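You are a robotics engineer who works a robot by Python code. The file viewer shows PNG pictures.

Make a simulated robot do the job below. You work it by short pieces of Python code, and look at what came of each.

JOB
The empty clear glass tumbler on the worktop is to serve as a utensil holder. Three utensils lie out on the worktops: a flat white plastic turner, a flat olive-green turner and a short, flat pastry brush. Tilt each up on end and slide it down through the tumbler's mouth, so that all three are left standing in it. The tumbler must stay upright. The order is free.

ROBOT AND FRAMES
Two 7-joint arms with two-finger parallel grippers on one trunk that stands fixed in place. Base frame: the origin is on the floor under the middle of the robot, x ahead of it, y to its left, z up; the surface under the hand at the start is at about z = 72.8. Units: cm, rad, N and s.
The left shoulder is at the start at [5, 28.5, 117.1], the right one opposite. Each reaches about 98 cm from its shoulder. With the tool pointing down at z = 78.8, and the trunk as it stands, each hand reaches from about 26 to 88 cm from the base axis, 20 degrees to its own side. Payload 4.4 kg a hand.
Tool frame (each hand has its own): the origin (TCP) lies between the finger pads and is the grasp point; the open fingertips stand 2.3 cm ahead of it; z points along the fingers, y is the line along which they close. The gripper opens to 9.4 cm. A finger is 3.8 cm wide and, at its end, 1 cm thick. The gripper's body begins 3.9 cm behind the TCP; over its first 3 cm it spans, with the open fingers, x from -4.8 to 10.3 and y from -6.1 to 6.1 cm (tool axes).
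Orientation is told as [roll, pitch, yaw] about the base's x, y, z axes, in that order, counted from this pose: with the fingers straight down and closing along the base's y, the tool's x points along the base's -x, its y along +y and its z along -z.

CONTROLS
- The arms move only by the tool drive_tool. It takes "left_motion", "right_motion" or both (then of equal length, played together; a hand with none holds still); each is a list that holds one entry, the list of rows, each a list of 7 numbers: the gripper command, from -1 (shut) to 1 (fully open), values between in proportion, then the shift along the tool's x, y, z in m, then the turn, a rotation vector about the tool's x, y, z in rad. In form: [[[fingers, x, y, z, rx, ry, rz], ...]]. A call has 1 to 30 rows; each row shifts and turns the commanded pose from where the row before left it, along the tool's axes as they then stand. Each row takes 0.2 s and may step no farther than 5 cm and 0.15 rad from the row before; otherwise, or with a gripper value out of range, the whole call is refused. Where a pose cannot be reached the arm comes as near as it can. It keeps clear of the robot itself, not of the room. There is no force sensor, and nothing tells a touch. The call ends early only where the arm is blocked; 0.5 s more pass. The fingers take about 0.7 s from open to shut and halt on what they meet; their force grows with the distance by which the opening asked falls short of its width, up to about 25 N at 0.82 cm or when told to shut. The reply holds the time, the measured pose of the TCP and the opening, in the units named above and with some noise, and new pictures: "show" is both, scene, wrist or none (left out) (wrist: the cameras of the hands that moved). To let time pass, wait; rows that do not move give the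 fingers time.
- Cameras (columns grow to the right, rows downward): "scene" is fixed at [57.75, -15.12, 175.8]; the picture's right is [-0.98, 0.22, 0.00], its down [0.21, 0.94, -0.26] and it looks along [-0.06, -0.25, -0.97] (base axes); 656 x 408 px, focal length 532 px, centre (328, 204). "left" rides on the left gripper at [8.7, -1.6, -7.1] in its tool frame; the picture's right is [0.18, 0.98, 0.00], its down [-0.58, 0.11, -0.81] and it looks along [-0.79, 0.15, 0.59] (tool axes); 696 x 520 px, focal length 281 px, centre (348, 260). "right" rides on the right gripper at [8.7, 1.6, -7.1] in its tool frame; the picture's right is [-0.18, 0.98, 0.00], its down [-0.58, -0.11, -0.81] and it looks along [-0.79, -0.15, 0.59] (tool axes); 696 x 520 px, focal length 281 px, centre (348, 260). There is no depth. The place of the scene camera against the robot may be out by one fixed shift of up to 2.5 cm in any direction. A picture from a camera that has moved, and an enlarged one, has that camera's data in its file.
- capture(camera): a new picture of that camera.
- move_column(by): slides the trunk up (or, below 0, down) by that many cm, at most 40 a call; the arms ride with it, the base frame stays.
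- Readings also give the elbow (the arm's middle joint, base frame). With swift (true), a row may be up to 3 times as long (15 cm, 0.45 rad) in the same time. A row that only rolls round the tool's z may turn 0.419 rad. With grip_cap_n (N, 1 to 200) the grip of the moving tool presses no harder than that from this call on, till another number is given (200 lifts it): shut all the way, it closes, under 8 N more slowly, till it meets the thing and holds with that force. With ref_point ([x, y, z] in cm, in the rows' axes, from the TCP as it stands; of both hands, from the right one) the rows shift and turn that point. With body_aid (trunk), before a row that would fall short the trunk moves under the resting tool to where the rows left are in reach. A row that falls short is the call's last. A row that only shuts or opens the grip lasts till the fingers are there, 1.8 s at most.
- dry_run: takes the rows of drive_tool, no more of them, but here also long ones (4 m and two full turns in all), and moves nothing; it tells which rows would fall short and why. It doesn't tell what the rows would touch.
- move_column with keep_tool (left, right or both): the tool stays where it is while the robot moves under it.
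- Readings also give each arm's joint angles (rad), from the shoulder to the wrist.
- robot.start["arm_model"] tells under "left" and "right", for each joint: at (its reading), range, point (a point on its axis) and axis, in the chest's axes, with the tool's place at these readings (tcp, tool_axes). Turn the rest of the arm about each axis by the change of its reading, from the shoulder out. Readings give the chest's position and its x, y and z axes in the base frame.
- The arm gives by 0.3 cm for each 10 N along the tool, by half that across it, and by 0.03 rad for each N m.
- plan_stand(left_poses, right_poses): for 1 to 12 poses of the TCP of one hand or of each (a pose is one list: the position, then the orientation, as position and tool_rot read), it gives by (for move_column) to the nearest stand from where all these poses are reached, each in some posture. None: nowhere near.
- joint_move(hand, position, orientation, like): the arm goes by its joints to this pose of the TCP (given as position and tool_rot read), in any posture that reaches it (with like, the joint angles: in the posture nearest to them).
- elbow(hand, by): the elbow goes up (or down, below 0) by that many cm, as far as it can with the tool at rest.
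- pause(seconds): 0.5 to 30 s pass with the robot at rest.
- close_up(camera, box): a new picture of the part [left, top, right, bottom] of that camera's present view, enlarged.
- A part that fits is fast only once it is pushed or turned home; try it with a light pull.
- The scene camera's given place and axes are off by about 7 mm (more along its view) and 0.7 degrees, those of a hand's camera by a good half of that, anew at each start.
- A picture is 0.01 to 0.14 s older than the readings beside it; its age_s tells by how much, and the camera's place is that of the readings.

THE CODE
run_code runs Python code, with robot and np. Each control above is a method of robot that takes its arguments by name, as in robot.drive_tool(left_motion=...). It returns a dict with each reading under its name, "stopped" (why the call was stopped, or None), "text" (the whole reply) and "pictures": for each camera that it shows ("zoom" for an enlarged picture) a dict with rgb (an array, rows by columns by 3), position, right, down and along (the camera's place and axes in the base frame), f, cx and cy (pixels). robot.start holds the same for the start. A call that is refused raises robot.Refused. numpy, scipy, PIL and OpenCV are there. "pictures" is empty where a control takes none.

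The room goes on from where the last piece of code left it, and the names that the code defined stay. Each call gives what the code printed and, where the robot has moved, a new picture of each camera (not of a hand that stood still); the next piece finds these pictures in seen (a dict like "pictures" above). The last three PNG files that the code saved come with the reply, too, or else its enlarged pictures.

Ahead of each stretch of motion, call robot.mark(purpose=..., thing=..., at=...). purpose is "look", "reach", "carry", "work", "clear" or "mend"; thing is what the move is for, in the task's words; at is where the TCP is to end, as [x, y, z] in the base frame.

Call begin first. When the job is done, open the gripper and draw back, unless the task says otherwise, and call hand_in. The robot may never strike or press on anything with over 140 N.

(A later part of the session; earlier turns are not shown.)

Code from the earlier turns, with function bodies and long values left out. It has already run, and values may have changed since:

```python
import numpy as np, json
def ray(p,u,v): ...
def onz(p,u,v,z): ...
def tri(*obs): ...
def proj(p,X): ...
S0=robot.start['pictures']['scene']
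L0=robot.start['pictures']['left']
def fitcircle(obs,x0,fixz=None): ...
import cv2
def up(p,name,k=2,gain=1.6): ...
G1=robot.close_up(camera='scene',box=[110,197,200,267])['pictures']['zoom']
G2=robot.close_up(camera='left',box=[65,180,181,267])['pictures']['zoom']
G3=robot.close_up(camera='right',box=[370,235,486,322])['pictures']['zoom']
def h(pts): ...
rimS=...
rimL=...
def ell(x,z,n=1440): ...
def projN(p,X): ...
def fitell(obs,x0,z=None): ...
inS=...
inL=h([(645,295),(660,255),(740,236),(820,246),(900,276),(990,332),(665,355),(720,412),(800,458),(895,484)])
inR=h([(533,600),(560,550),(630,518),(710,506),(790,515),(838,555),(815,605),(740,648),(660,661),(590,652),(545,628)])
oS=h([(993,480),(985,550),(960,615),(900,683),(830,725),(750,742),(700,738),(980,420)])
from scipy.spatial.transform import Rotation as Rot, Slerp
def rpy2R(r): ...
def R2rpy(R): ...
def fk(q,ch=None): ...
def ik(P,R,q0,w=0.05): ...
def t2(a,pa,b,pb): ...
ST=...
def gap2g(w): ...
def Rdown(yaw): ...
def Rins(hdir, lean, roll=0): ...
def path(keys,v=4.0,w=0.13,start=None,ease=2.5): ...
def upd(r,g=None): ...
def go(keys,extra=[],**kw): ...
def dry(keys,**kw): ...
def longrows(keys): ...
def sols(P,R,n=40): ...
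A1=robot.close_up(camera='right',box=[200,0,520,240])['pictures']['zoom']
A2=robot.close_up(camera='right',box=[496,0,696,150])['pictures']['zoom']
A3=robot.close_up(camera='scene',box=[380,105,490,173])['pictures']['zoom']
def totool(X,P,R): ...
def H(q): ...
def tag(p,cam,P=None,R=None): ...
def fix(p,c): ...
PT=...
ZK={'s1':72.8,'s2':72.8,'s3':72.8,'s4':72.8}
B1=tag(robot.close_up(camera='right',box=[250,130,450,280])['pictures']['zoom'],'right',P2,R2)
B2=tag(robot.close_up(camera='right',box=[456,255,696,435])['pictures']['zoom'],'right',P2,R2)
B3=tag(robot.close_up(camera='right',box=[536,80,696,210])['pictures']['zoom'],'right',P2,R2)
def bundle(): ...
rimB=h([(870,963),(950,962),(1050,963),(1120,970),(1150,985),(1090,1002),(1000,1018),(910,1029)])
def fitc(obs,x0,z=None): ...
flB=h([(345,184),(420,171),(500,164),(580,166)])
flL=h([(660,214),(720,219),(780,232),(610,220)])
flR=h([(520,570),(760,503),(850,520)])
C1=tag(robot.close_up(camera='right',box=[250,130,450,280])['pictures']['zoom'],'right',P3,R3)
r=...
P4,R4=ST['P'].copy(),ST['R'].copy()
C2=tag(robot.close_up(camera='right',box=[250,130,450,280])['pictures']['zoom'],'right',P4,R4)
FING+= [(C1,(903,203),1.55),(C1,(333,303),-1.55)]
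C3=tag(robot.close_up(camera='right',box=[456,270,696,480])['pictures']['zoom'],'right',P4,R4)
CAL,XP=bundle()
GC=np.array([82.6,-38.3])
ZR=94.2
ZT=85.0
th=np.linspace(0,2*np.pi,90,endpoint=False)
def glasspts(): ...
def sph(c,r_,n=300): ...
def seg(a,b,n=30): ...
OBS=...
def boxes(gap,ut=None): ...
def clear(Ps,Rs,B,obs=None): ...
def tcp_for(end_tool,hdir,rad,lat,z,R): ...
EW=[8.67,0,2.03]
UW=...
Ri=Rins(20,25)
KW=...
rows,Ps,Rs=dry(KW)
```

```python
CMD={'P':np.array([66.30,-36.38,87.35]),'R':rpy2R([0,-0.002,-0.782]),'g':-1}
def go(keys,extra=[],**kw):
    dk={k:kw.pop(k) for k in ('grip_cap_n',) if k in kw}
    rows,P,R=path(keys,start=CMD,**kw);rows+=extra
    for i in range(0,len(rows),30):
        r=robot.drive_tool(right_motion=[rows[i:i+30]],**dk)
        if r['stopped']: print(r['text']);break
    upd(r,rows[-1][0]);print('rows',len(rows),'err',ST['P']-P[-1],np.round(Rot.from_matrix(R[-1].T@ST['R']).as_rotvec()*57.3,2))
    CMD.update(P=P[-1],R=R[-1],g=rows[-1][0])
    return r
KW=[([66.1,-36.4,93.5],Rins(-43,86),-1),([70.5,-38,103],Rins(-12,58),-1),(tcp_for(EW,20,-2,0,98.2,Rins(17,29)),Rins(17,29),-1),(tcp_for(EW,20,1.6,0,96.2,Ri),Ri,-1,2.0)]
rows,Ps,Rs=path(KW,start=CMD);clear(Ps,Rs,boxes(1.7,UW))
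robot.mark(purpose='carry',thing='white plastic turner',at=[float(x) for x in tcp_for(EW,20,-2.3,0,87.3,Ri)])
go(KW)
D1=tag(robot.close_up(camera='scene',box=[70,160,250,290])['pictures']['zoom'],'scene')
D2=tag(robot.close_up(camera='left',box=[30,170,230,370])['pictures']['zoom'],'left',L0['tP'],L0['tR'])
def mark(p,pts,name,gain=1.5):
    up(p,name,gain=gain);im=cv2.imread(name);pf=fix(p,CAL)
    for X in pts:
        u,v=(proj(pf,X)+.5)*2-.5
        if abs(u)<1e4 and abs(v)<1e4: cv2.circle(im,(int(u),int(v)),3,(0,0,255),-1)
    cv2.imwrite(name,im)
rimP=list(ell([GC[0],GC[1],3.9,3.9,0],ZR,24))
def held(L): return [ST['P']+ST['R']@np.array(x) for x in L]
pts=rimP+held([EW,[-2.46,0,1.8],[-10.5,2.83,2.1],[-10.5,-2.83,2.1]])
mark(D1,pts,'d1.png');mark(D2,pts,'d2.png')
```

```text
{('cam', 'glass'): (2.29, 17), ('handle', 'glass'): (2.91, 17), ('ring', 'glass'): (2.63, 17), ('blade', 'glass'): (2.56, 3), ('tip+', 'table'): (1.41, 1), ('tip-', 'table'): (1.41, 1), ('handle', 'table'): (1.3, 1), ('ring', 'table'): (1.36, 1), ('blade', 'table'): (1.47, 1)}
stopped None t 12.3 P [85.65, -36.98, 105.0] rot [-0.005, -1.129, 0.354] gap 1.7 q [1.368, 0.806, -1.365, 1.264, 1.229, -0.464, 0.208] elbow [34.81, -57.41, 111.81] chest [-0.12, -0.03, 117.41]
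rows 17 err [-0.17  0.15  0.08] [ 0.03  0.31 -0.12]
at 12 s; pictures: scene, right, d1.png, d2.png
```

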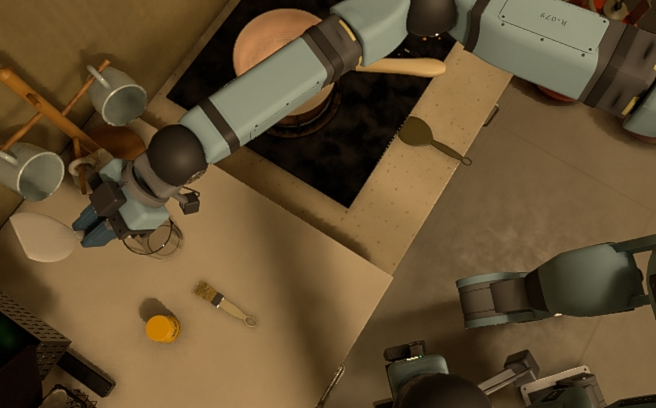

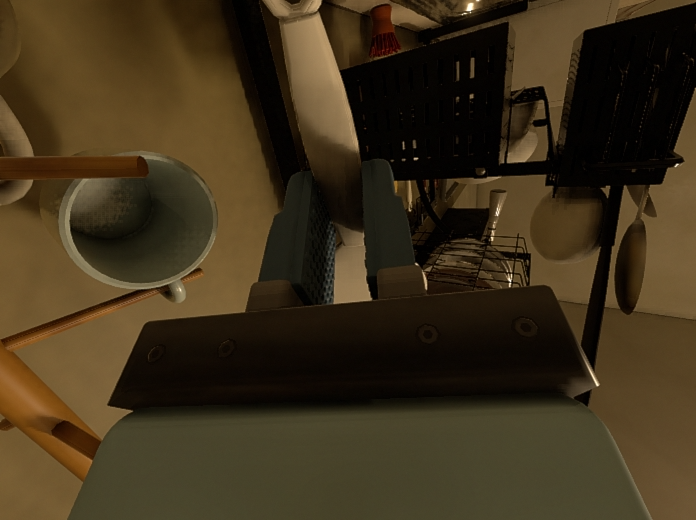

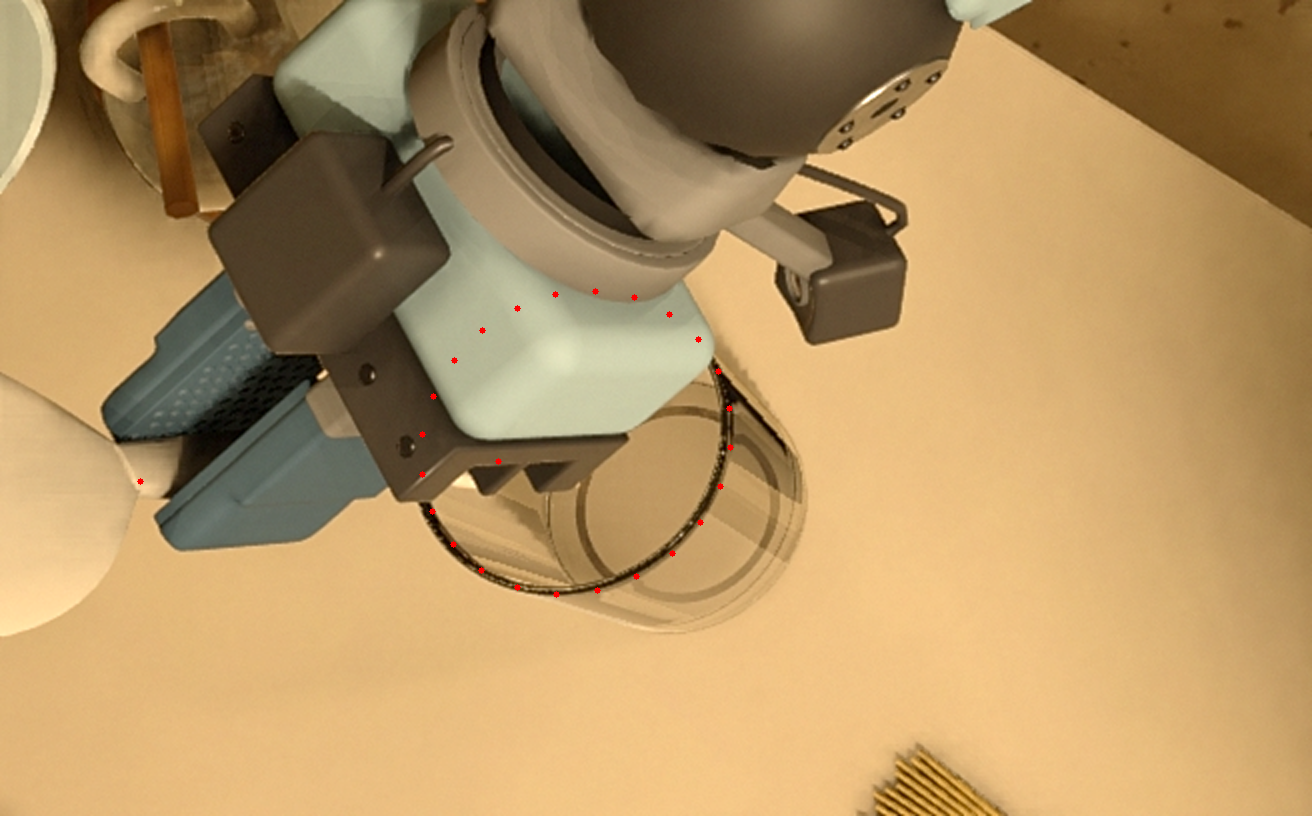

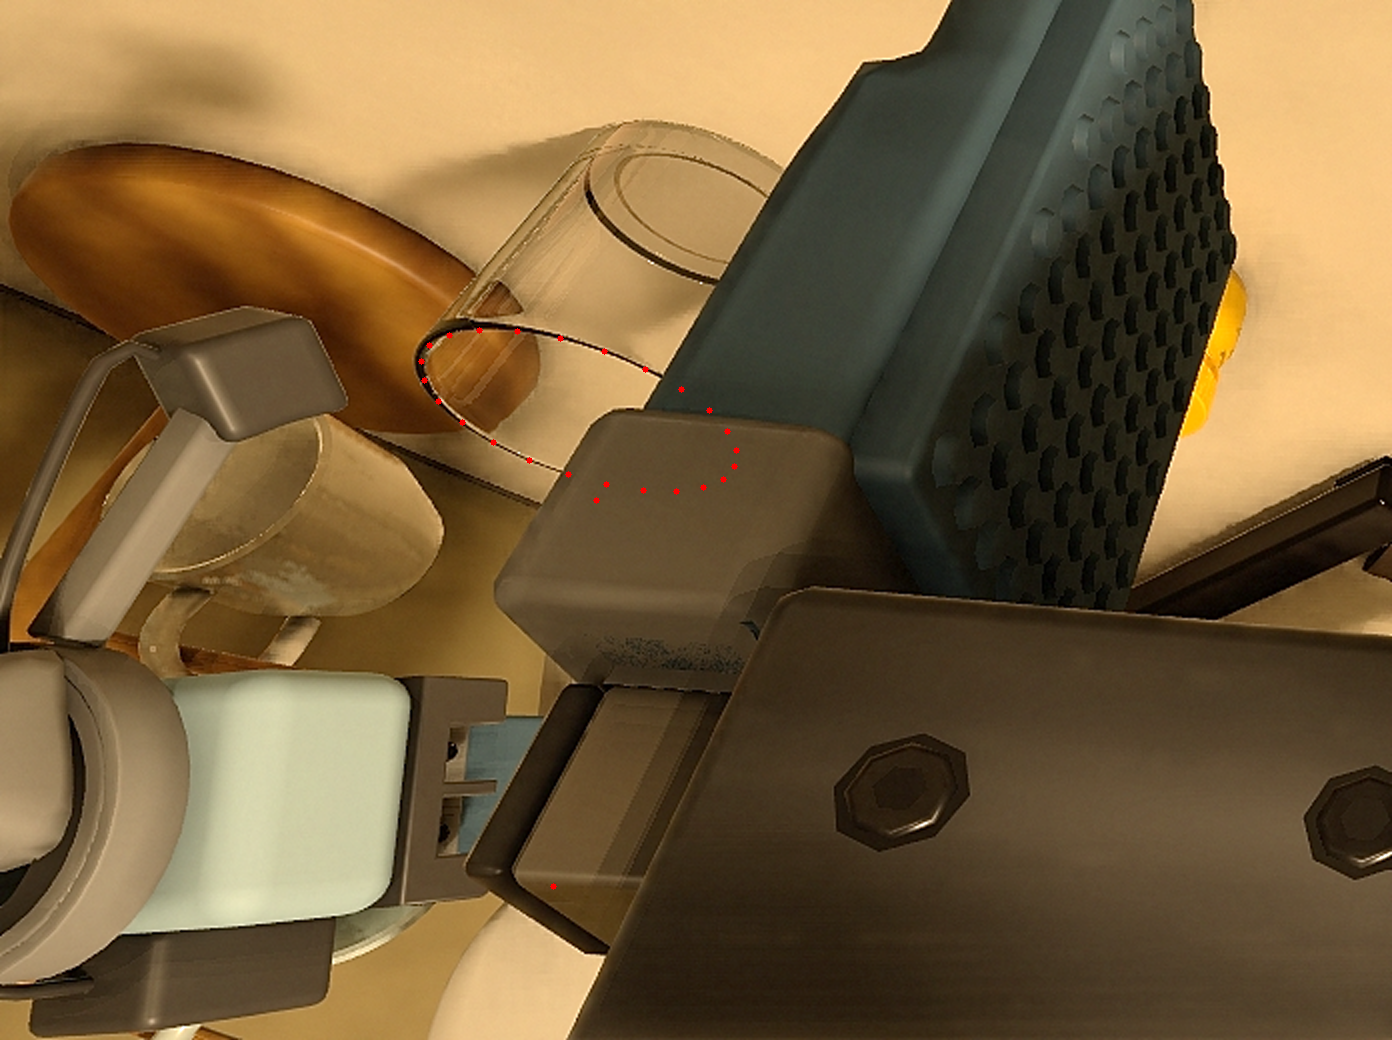

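```python
GC=np.array([82.5,-38.2]);OBS['glass']=glasspts()
Rf=Rins(20,28);Pf=tcp_for(EW,20,-2.3,0,87.4,Rf)
K=[(Pf,Rf,-1)]
rows,Ps,Rs=path(K,start=CMD,v=1.6);clear(Ps,Rs,boxes(2.9,UW))
go(K,v=1.6)
rimP=list(ell([GC[0],GC[1],3.9,3.9,0],ZR,24))
def looks(pts=[]):
    global D1,D2
    D1=tag(robot.close_up(camera='scene',box=[70,160,250,290])['pictures']['zoom'],'scene')
    D2=tag(robot.close_up(camera='left',box=[30,170,230,370])['pictures']['zoom'],'left',L0['tP'],L0['tR'])
    mark(D1,pts,'d1.png');mark(D2,pts,'d2.png')
looks(held([EW,[-2.46,0,1.8]]))
```

```text
{('tip+', 'glass'): (0.71, 8), ('fing+', 'glass'): (0.45, 8), ('tip-', 'glass'): (0.71, 8), ('fing-', 'glass'): (0.45, 8), ('body', 'glass'): (1.21, 8), ('cam', 'glass'): (1.35, 6), ('handle', 'glass'): (1.0, 8), ('ring', 'glass'): (0.78, 8), ('blade', 'glass'): (2.94, 8), ('cam', 'table'): (2.86, 8), ('handle', 'table'): (2.94, 8), ('ring', 'table'): (2.29, 8)}
stopped None t 14.4 P [82.32, -38.31, 95.97] rot [0.004, -1.082, 0.344] gap 1.7 q [1.267, 0.864, -1.414, 1.332, 1.129, -0.384, 0.305] elbow [32.63, -59.19, 108.81] chest [-0.05, 0.02, 117.13]
rows 8 err [-0.16 -0.1  -0.04] [0.03 0.01 0.14]
at 14 s; pictures: scene, right, d1.png, d2.png
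```

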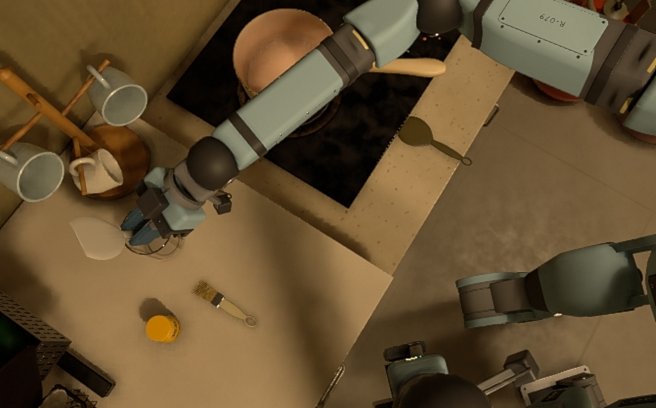

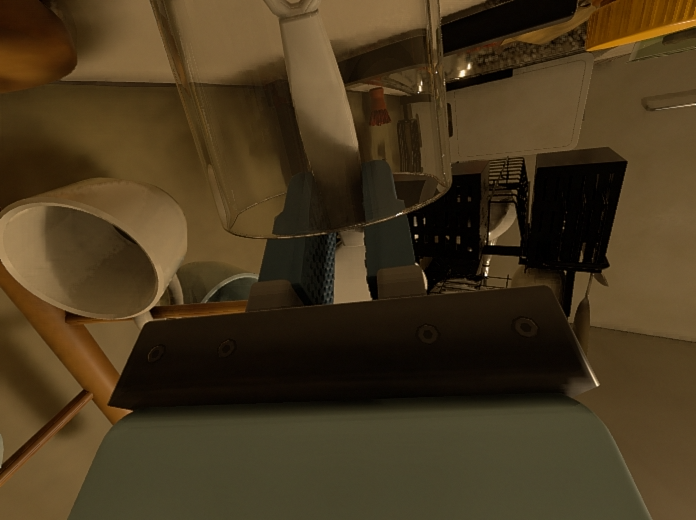

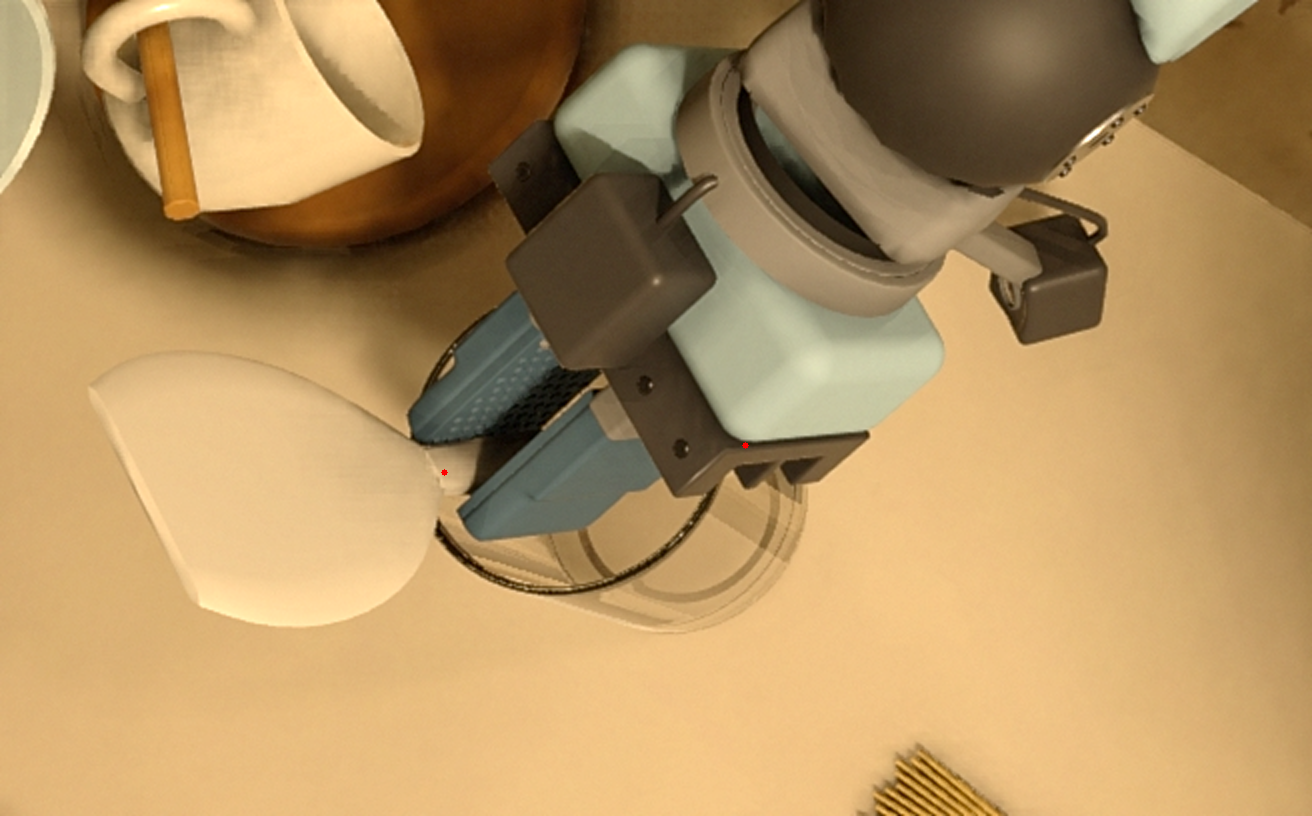

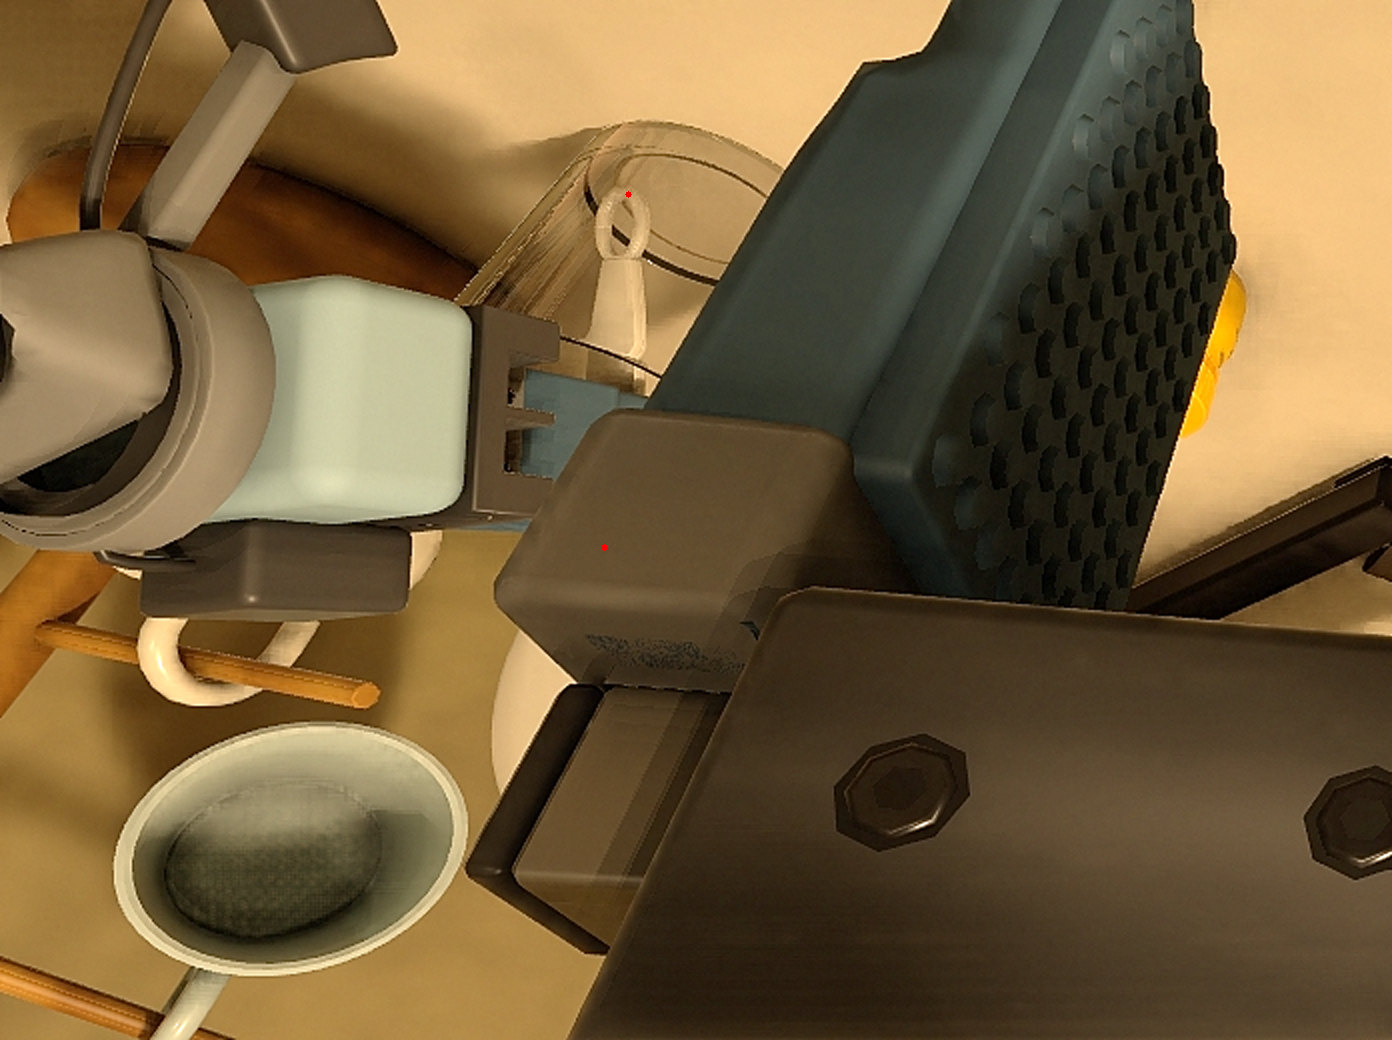

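```python
E1=tag(robot.close_up(camera='right',box=[180,60,480,285])['pictures']['zoom'],'right',ST['P'].copy(),ST['R'].copy())
mark(E1,rimP,'e1.png',gain=2.0)
robot.mark(purpose='clear',thing='white plastic turner',at=[float(x) for x in CMD['P']-6*Rf[:,2]+[0,0,3]])
g=gap2g(3.0)
r=robot.drive_tool(right_motion=[[[g,0,0,0,0,0,0],[g,0,0,0,0,0,0]]]);upd(r,g);CMD['g']=g
looks()
```

```text
stopped None t 15.1 P [82.34, -38.31, 95.92] rot [0.004, -1.082, 0.344] gap 2.98 q [1.265, 0.862, -1.414, 1.33, 1.127, -0.384, 0.305] elbow [32.63, -59.19, 108.81] chest [-0.04, 0.02, 117.13]
at 15 s; pictures: scene, right, e1.png, d1.png, d2.png
```

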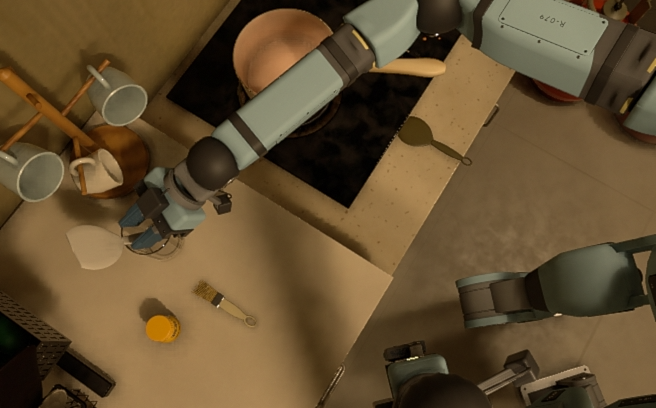

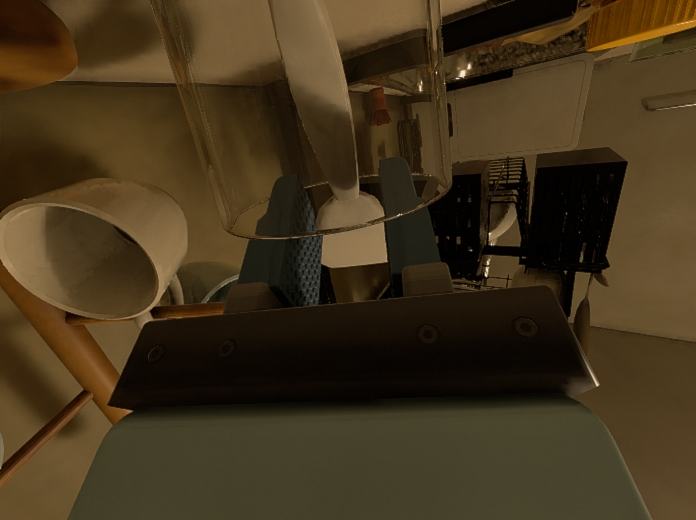

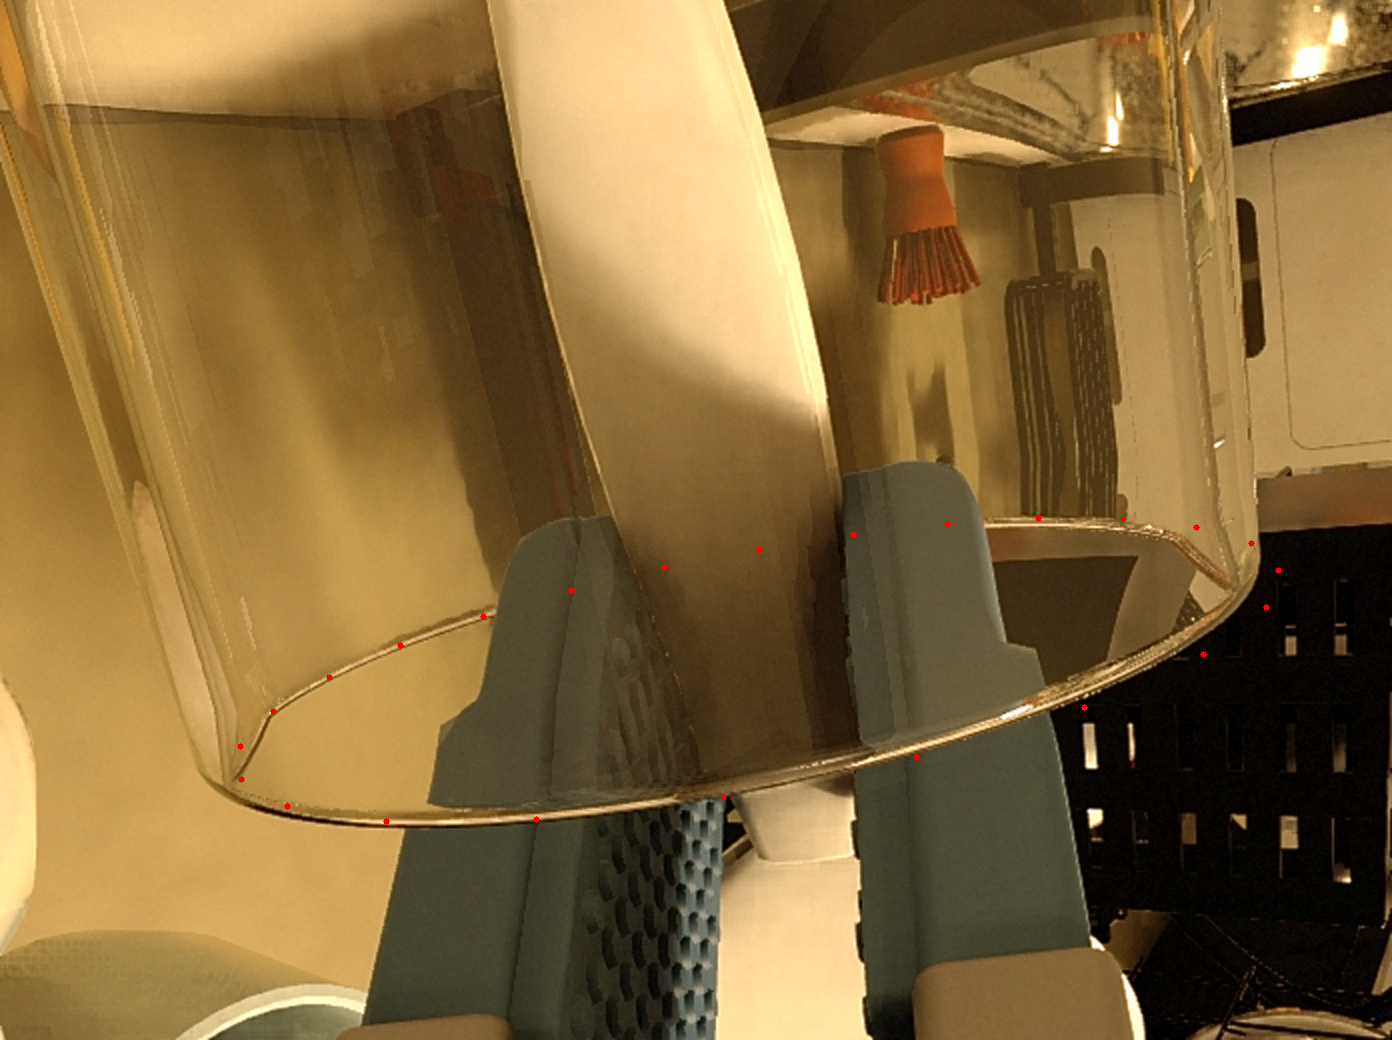

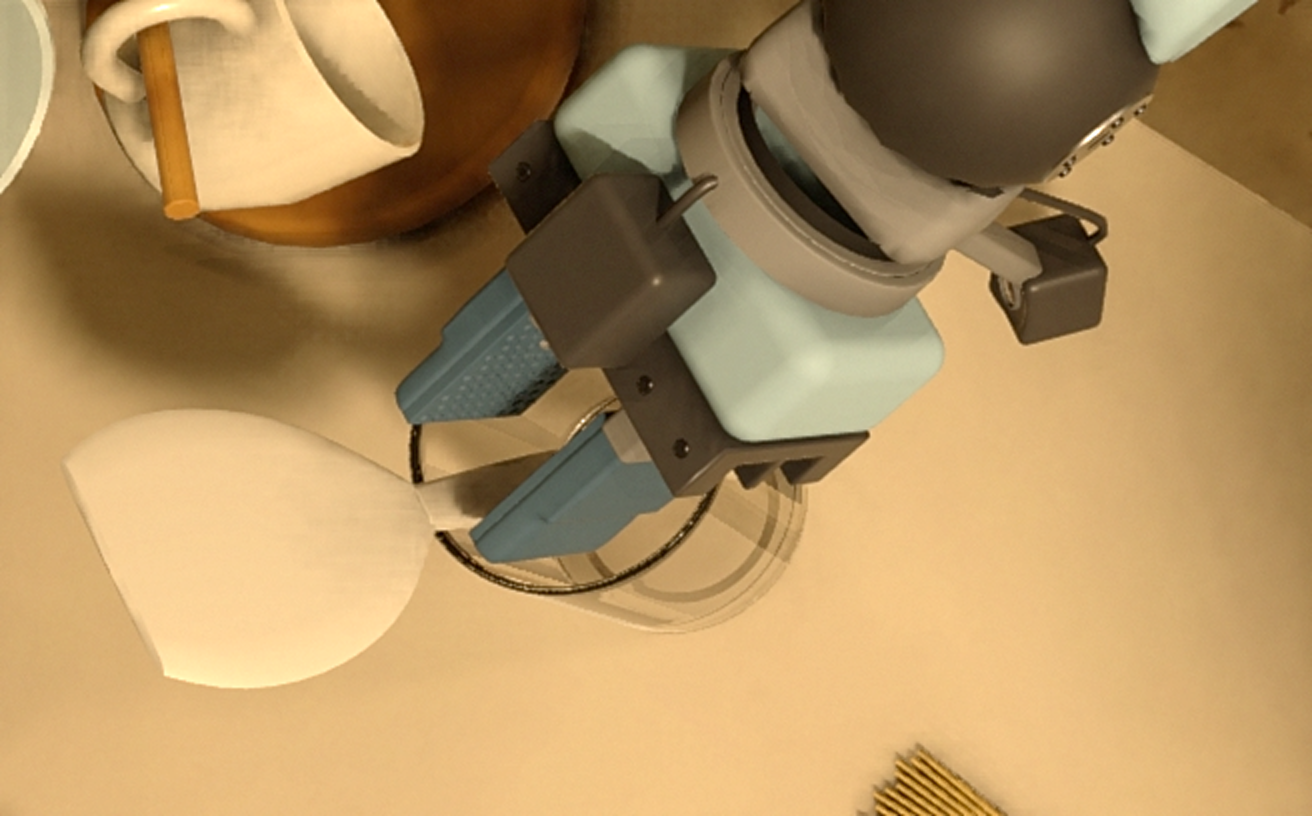

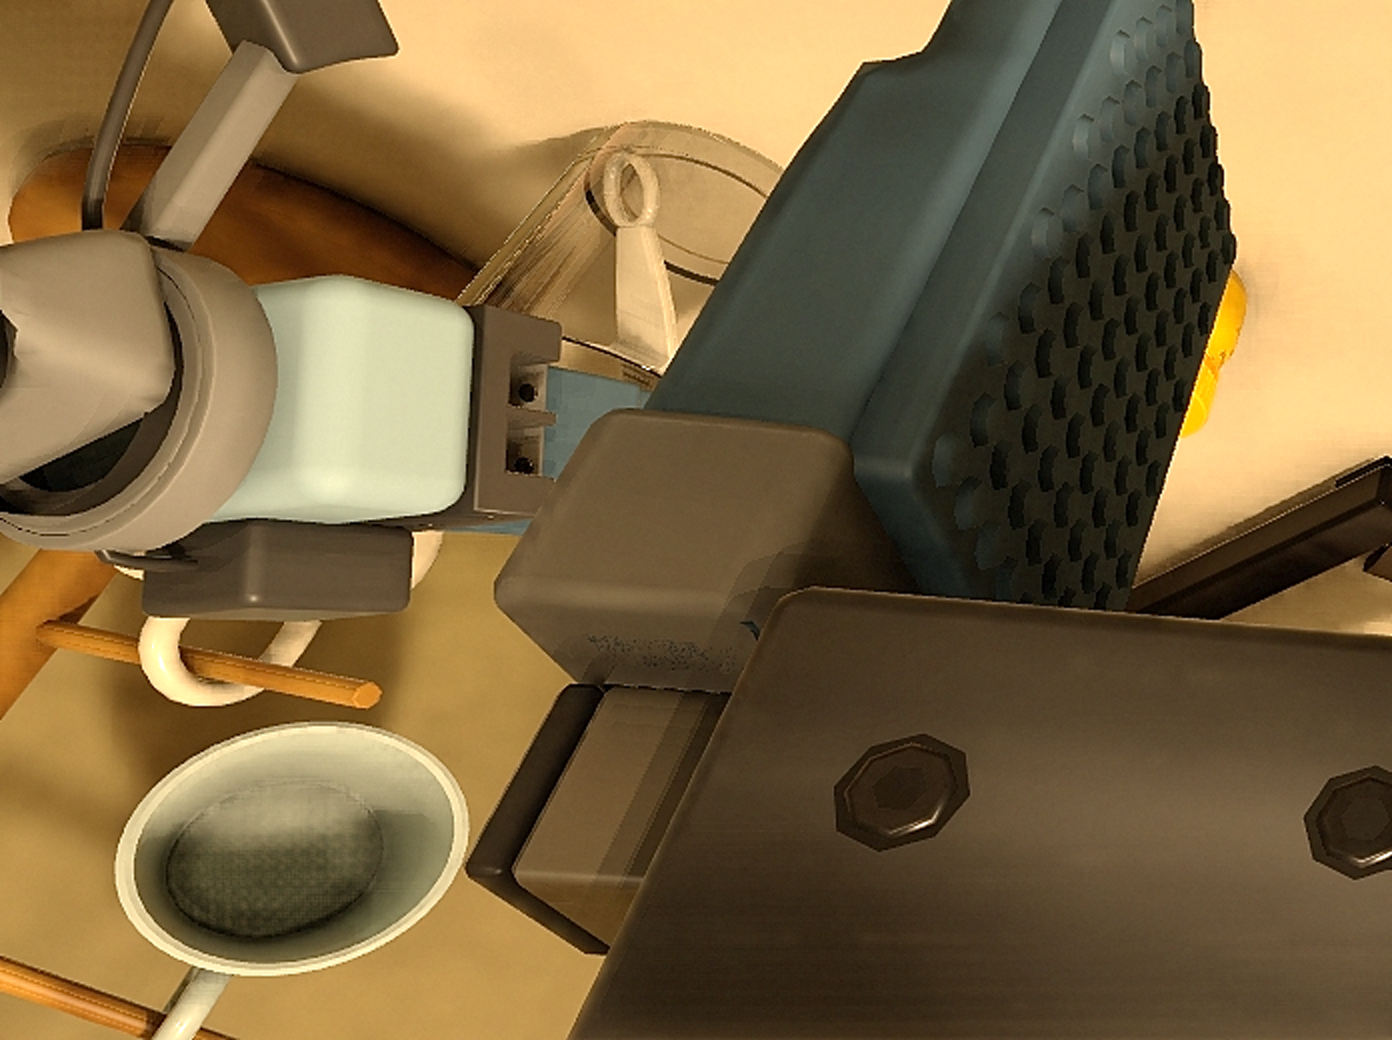

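```python
A3f=fix(A3,CAL)
O={n:onz(A3f,*H(q),73.35) for n,q in dict(nA=(633,411),nB=(605,459),hA=(990,622),hB=(965,655),end=(1098,703),c1=(350,138),c2=(207,357),wA=(820,497),wB=(778,572)).items()}
for n,v in O.items(): print(n,v)
on=(O['nA']+O['nB'])/2;oa=on-(O['hA']+O['hB'])/2;oa/=np.linalg.norm(oa);print('yaw',np.degrees(np.arctan2(oa[1],oa[0])),'neck s',np.linalg.norm(on-O['end']),'w',np.linalg.norm(O['wA']-O['wB']))
print('pot handle tip',onz(fix(S0,CAL),445,68,83))
Go=on-2.4*oa;print(Go)
KO=[(CMD['P']-5*Rf[:,2]+[0,0,1.5],Rf,gap2g(3.2),2.5),([55,-42,102],Rins(-10,62),gap2g(4)),([32,-47.5,90],Rins(-42,88),gap2g(4)),([Go[0],Go[1],78.0],Rdown(-45),gap2g(4),3.0)]
rows,Ps,Rs=dry(KO,start=CMD,v=4.6);clear(Ps[:6],Rs[:6],boxes(3.2))
q=ST['q']
for P,R in list(zip(Ps,Rs))[::3]:
    q,e=ik(P,R,q);print(P,q,round(e,2),fk(q)[2][3])
```

```text
nA [ 28.57 -50.21  73.35]
nB [ 29.27 -49.47  73.35]
hA [ 23.63 -45.14  73.35]
hB [ 24.21 -44.66  73.35]
end [ 22.24 -43.33  73.35]
c1 [ 32.04 -56.22  73.35]
c2 [ 35.51 -52.8   73.35]
wA [ 25.85 -47.98  73.35]
wB [ 26.92 -46.82  73.35]
yaw -44.63307097672869 neck s 9.330218155717734 w 1.5835008571712959
pot handle tip [ 25.13 -60.66  83.  ]
[ 27.21 -48.15  73.35]
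24 every row is in reach
{('tip+', 'glass'): (0.6, 0), ('fing+', 'glass'): (0.35, 0), ('tip-', 'glass'): (0.6, 0), ('fing-', 'glass'): (0.35, 0), ('body', 'glass'): (1.21, 0), ('cam', 'glass'): (1.74, 0)}
[ 82.48 -38.21  96.01] [ 1.27  0.86 -1.41  1.32  1.13 -0.38  0.3 ] 0.0 [ 32.62 -58.96 108.78]
[ 79.71 -39.37  99.19] [ 1.29  0.95 -1.4   1.44  1.11 -0.43  0.34] 0.0 [ 30.19 -61.32 110.15]
[ 72.52 -40.46 100.92] [ 1.29  1.09 -1.37  1.7   0.98 -0.63  0.58] 0.0 [ 25.32 -64.79 111.6 ]
[ 62.   -41.27 101.82] [ 1.35  1.21 -1.38  1.97  1.01 -1.11  0.87] 0.0 [ 21.21 -67.07 113.9 ]
[ 51.43 -42.63 101.56] [ 1.38  1.34 -1.37  2.16  1.17 -1.4   1.1 ] 0.0 [ 16.34 -68.86 115.27]
[ 39.79 -45.53  96.5 ] [ 1.3   1.56 -1.45  2.32  1.31 -1.42  1.34] 0.0 [  7.32 -70.41 116.74]
[ 31.84 -47.52  89.77] [ 1.19  1.71 -1.59  2.38  1.28 -1.26  1.45] 0.0 [  1.26 -70.3  118.54]
[ 28.18 -48.03  83.09] [ 1.09  1.72 -1.73  2.36  1.13 -1.08  1.52] 0.0 [  1.14 -70.28 118.75]
[ 27.21 -48.15  78.  ] [ 1.03  1.65 -1.81  2.29  1.02 -0.98  1.59] 0.0 [  3.45 -70.46 117.47]
at 15 s; pictures: scene
```

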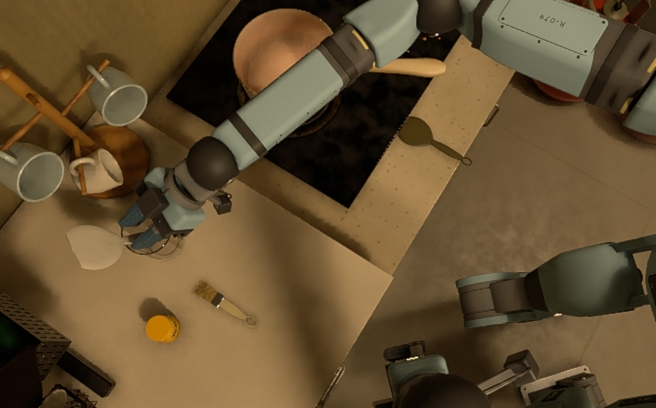

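```python
rows,Ps,Rs=path(KO,start=CMD,v=4.6)
robot.mark(purpose='reach',thing='olive-green turner',at=[float(Go[0]),float(Go[1]),75.1])
go(KO,v=4.6)
P5,R5=ST['P'].copy(),ST['R'].copy()
F1=tag(robot.close_up(camera='right',box=[190,40,490,265])['pictures']['zoom'],'right',P5,R5)
mark(F1,[O[k] for k in O],'f1.png',gain=1.7)
looks()
```

```text
stopped None t 20.3 P [27.19, -48.08, 78.14] rot [-0.006, 0.001, -0.782] gap 4.01 q [0.937, 1.651, -1.726, 2.299, 1.016, -0.981, 1.599] elbow [3.66, -70.75, 117.51] chest [-0.03, -0.05, 116.81]
rows 24 err [-0.02  0.07  0.14] [ 0.34  0.06 -0.19]
at 20 s; pictures: scene, right, f1.png, d1.png, d2.png
```

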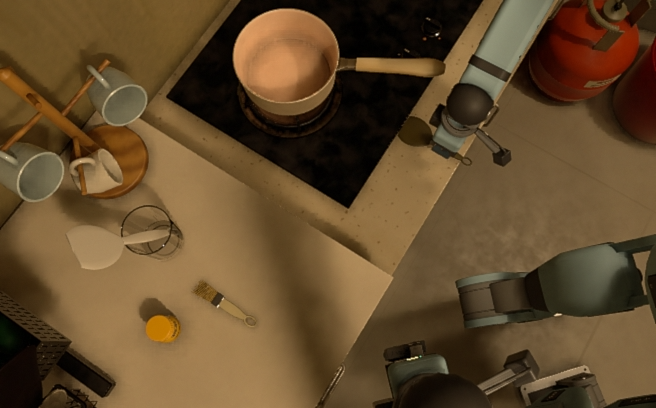

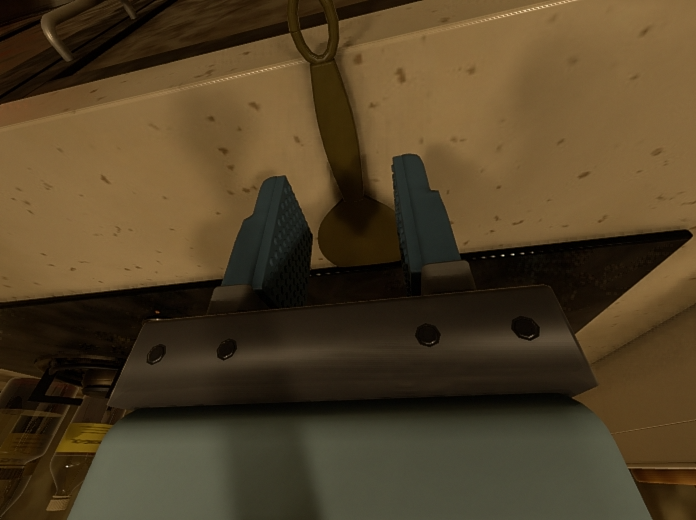

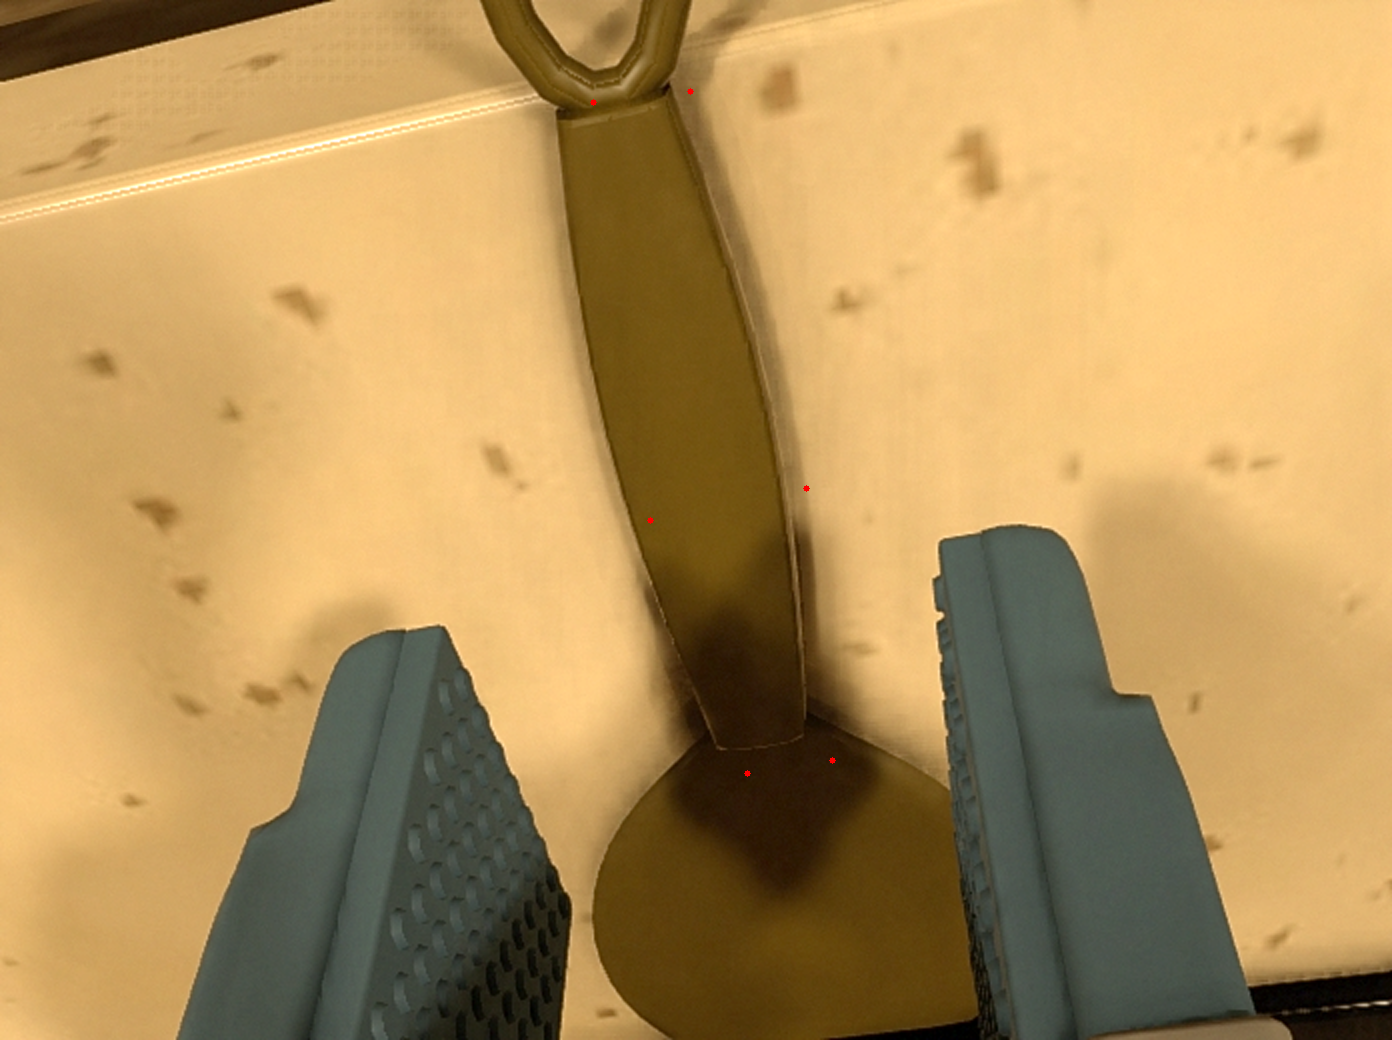

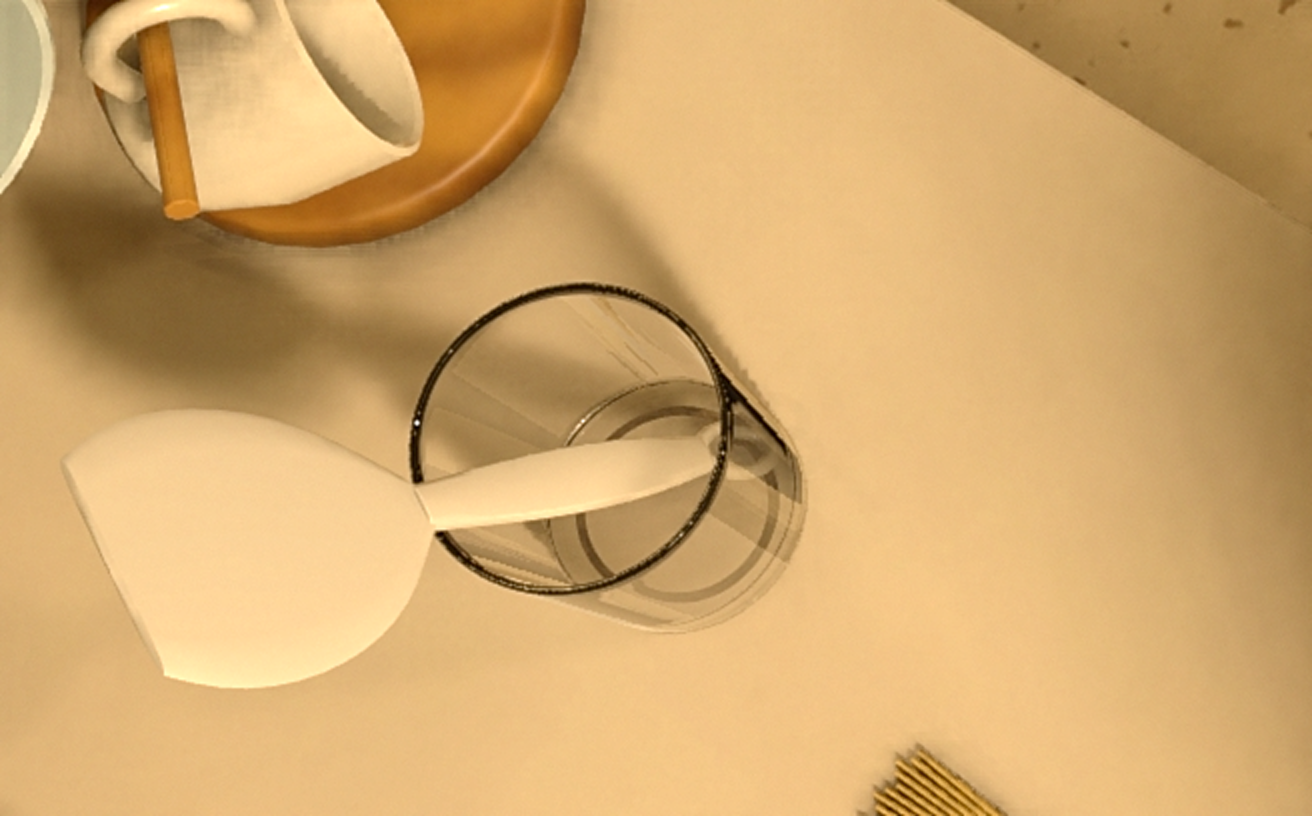

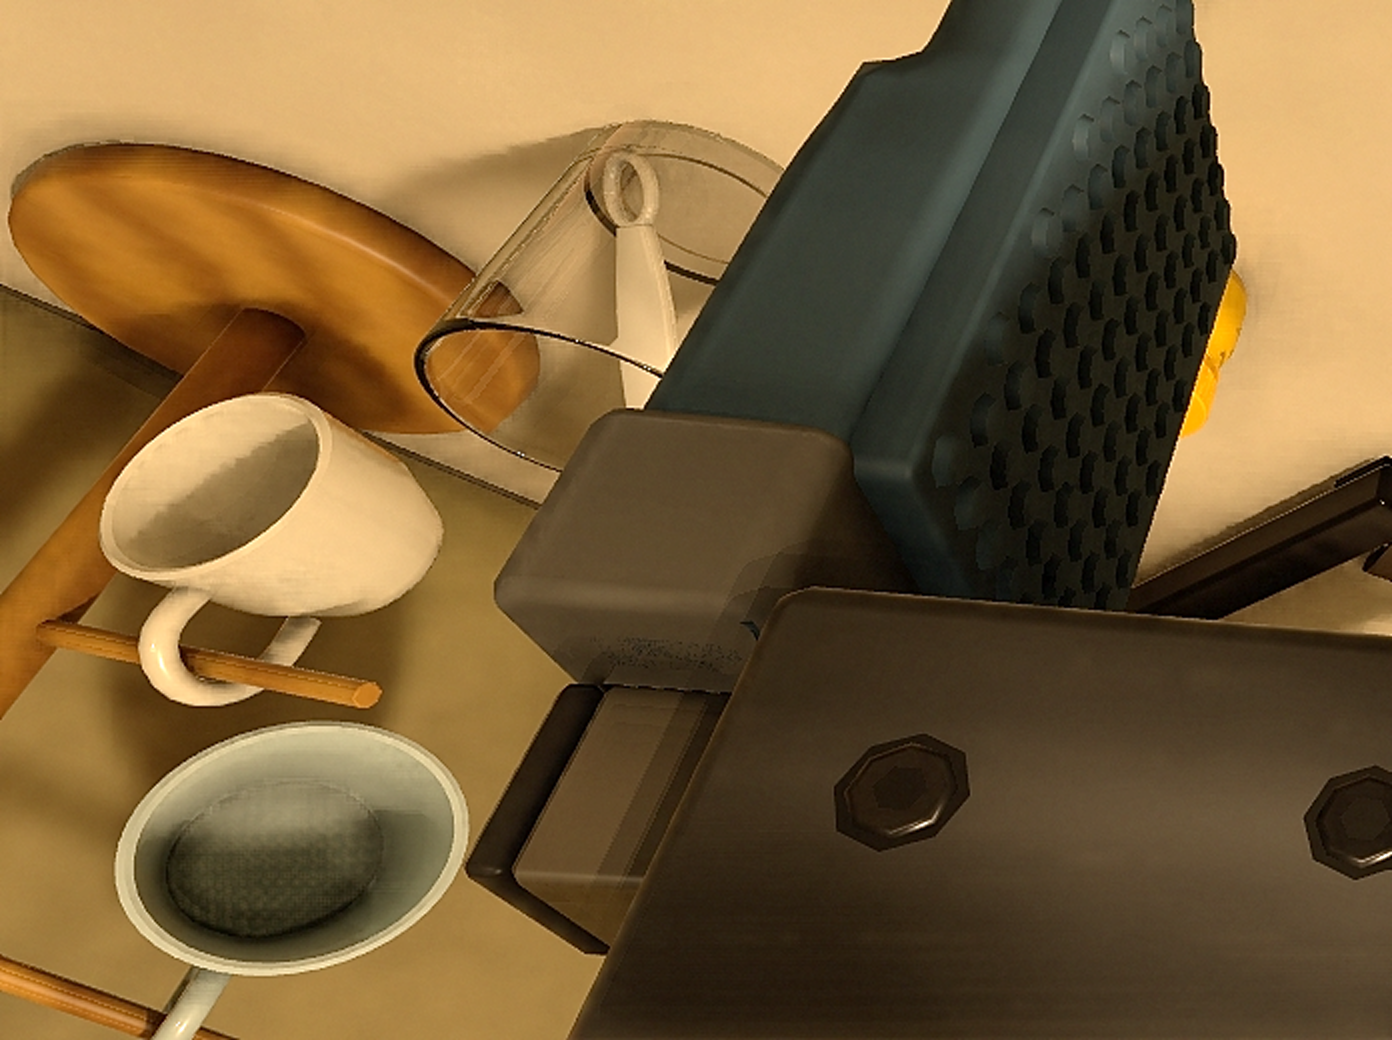

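```python
print(totool(F1['position'],P5,R5))
F1f=fix(F1,CAL)
O2={n:onz(F1f,*H(q),73.35) for n,q in dict(nA=(718,748),nB=(803,738),hA=(558,120),hB=(668,100)).items()}
for n in O2: print(n,O2[n],O[n])
for a,b in [((987,287),(157,512)),((1059,348),(99,362)),((1005,454),(299,303)),((870,460),(497,459)),((821,752),(977,160)),((914,703),(780,88)),((810,663),(846,300))]:
    print(tri((A3f,*H(a)),(F1f,*H(b))))
on=(O2['nA']+O2['nB'])/2;oa=on-(O2['hA']+O2['hB'])/2;oa/=np.linalg.norm(oa);yo=np.degrees(np.arctan2(oa[1],oa[0]));print(yo)
Go=on-2.45*oa;print(Go,'cmd now',CMD['P'],'meas',ST['P'])
```

```text
[ 8.73  1.46 -6.97]
nA [ 28.05 -50.08  73.35] [ 28.57 -50.21  73.35]
nB [ 28.78 -49.39  73.35] [ 29.27 -49.47  73.35]
hA [ 23.46 -45.41  73.35] [ 23.63 -45.14  73.35]
hB [ 24.09 -44.81  73.35] [ 24.21 -44.66  73.35]
(array([ 21.69, -51.36,  72.51]), [0.02, 0.02])
(array([ 20.82, -49.94,  72.63]), [0.02, 0.02])
(array([ 22.25, -48.29,  72.62]), [0.03, 0.03])
(array([ 24.48, -48.8 ,  72.35]), [0.04, 0.04])
(array([ 26.73, -43.94,  72.15]), [0.09, 0.09])
(array([ 24.97, -44.42,  72.3 ]), [0.1, 0.1])
(array([ 26.5 , -45.5 ,  72.26]), [0.08, 0.08])
-44.904120881410584
[ 26.68 -48.    73.35] cmd now [ 27.21 -48.15  78.  ] meas [ 27.19 -48.08  78.14]
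at 20 s; pictures: none, as the robot has not moved
```

```python
Go=on-2.25*oa
go([([Go[0],Go[1],75.05],Rdown(-45),gap2g(2.8))],v=1.0)
P6,R6=ST['P'].copy(),ST['R'].copy()
F2=tag(robot.close_up(camera='right',box=[250,130,450,280])['pictures']['zoom'],'right',P6,R6);up(F2,'f2.png',gain=2.0)
```

```text
stopped None t 21.9 P [26.92, -48.04, 75.07] rot [-0.006, 0.0, -0.785] gap 3.2 q [0.895, 1.606, -1.758, 2.253, 0.953, -0.929, 1.644] elbow [5.27, -70.45, 116.43] chest [-0.03, -0.05, 116.81]
rows 5 err [0.1  0.1  0.02] [ 0.34 -0.   -0.02]
at 22 s; pictures: scene, right, f2.png
```

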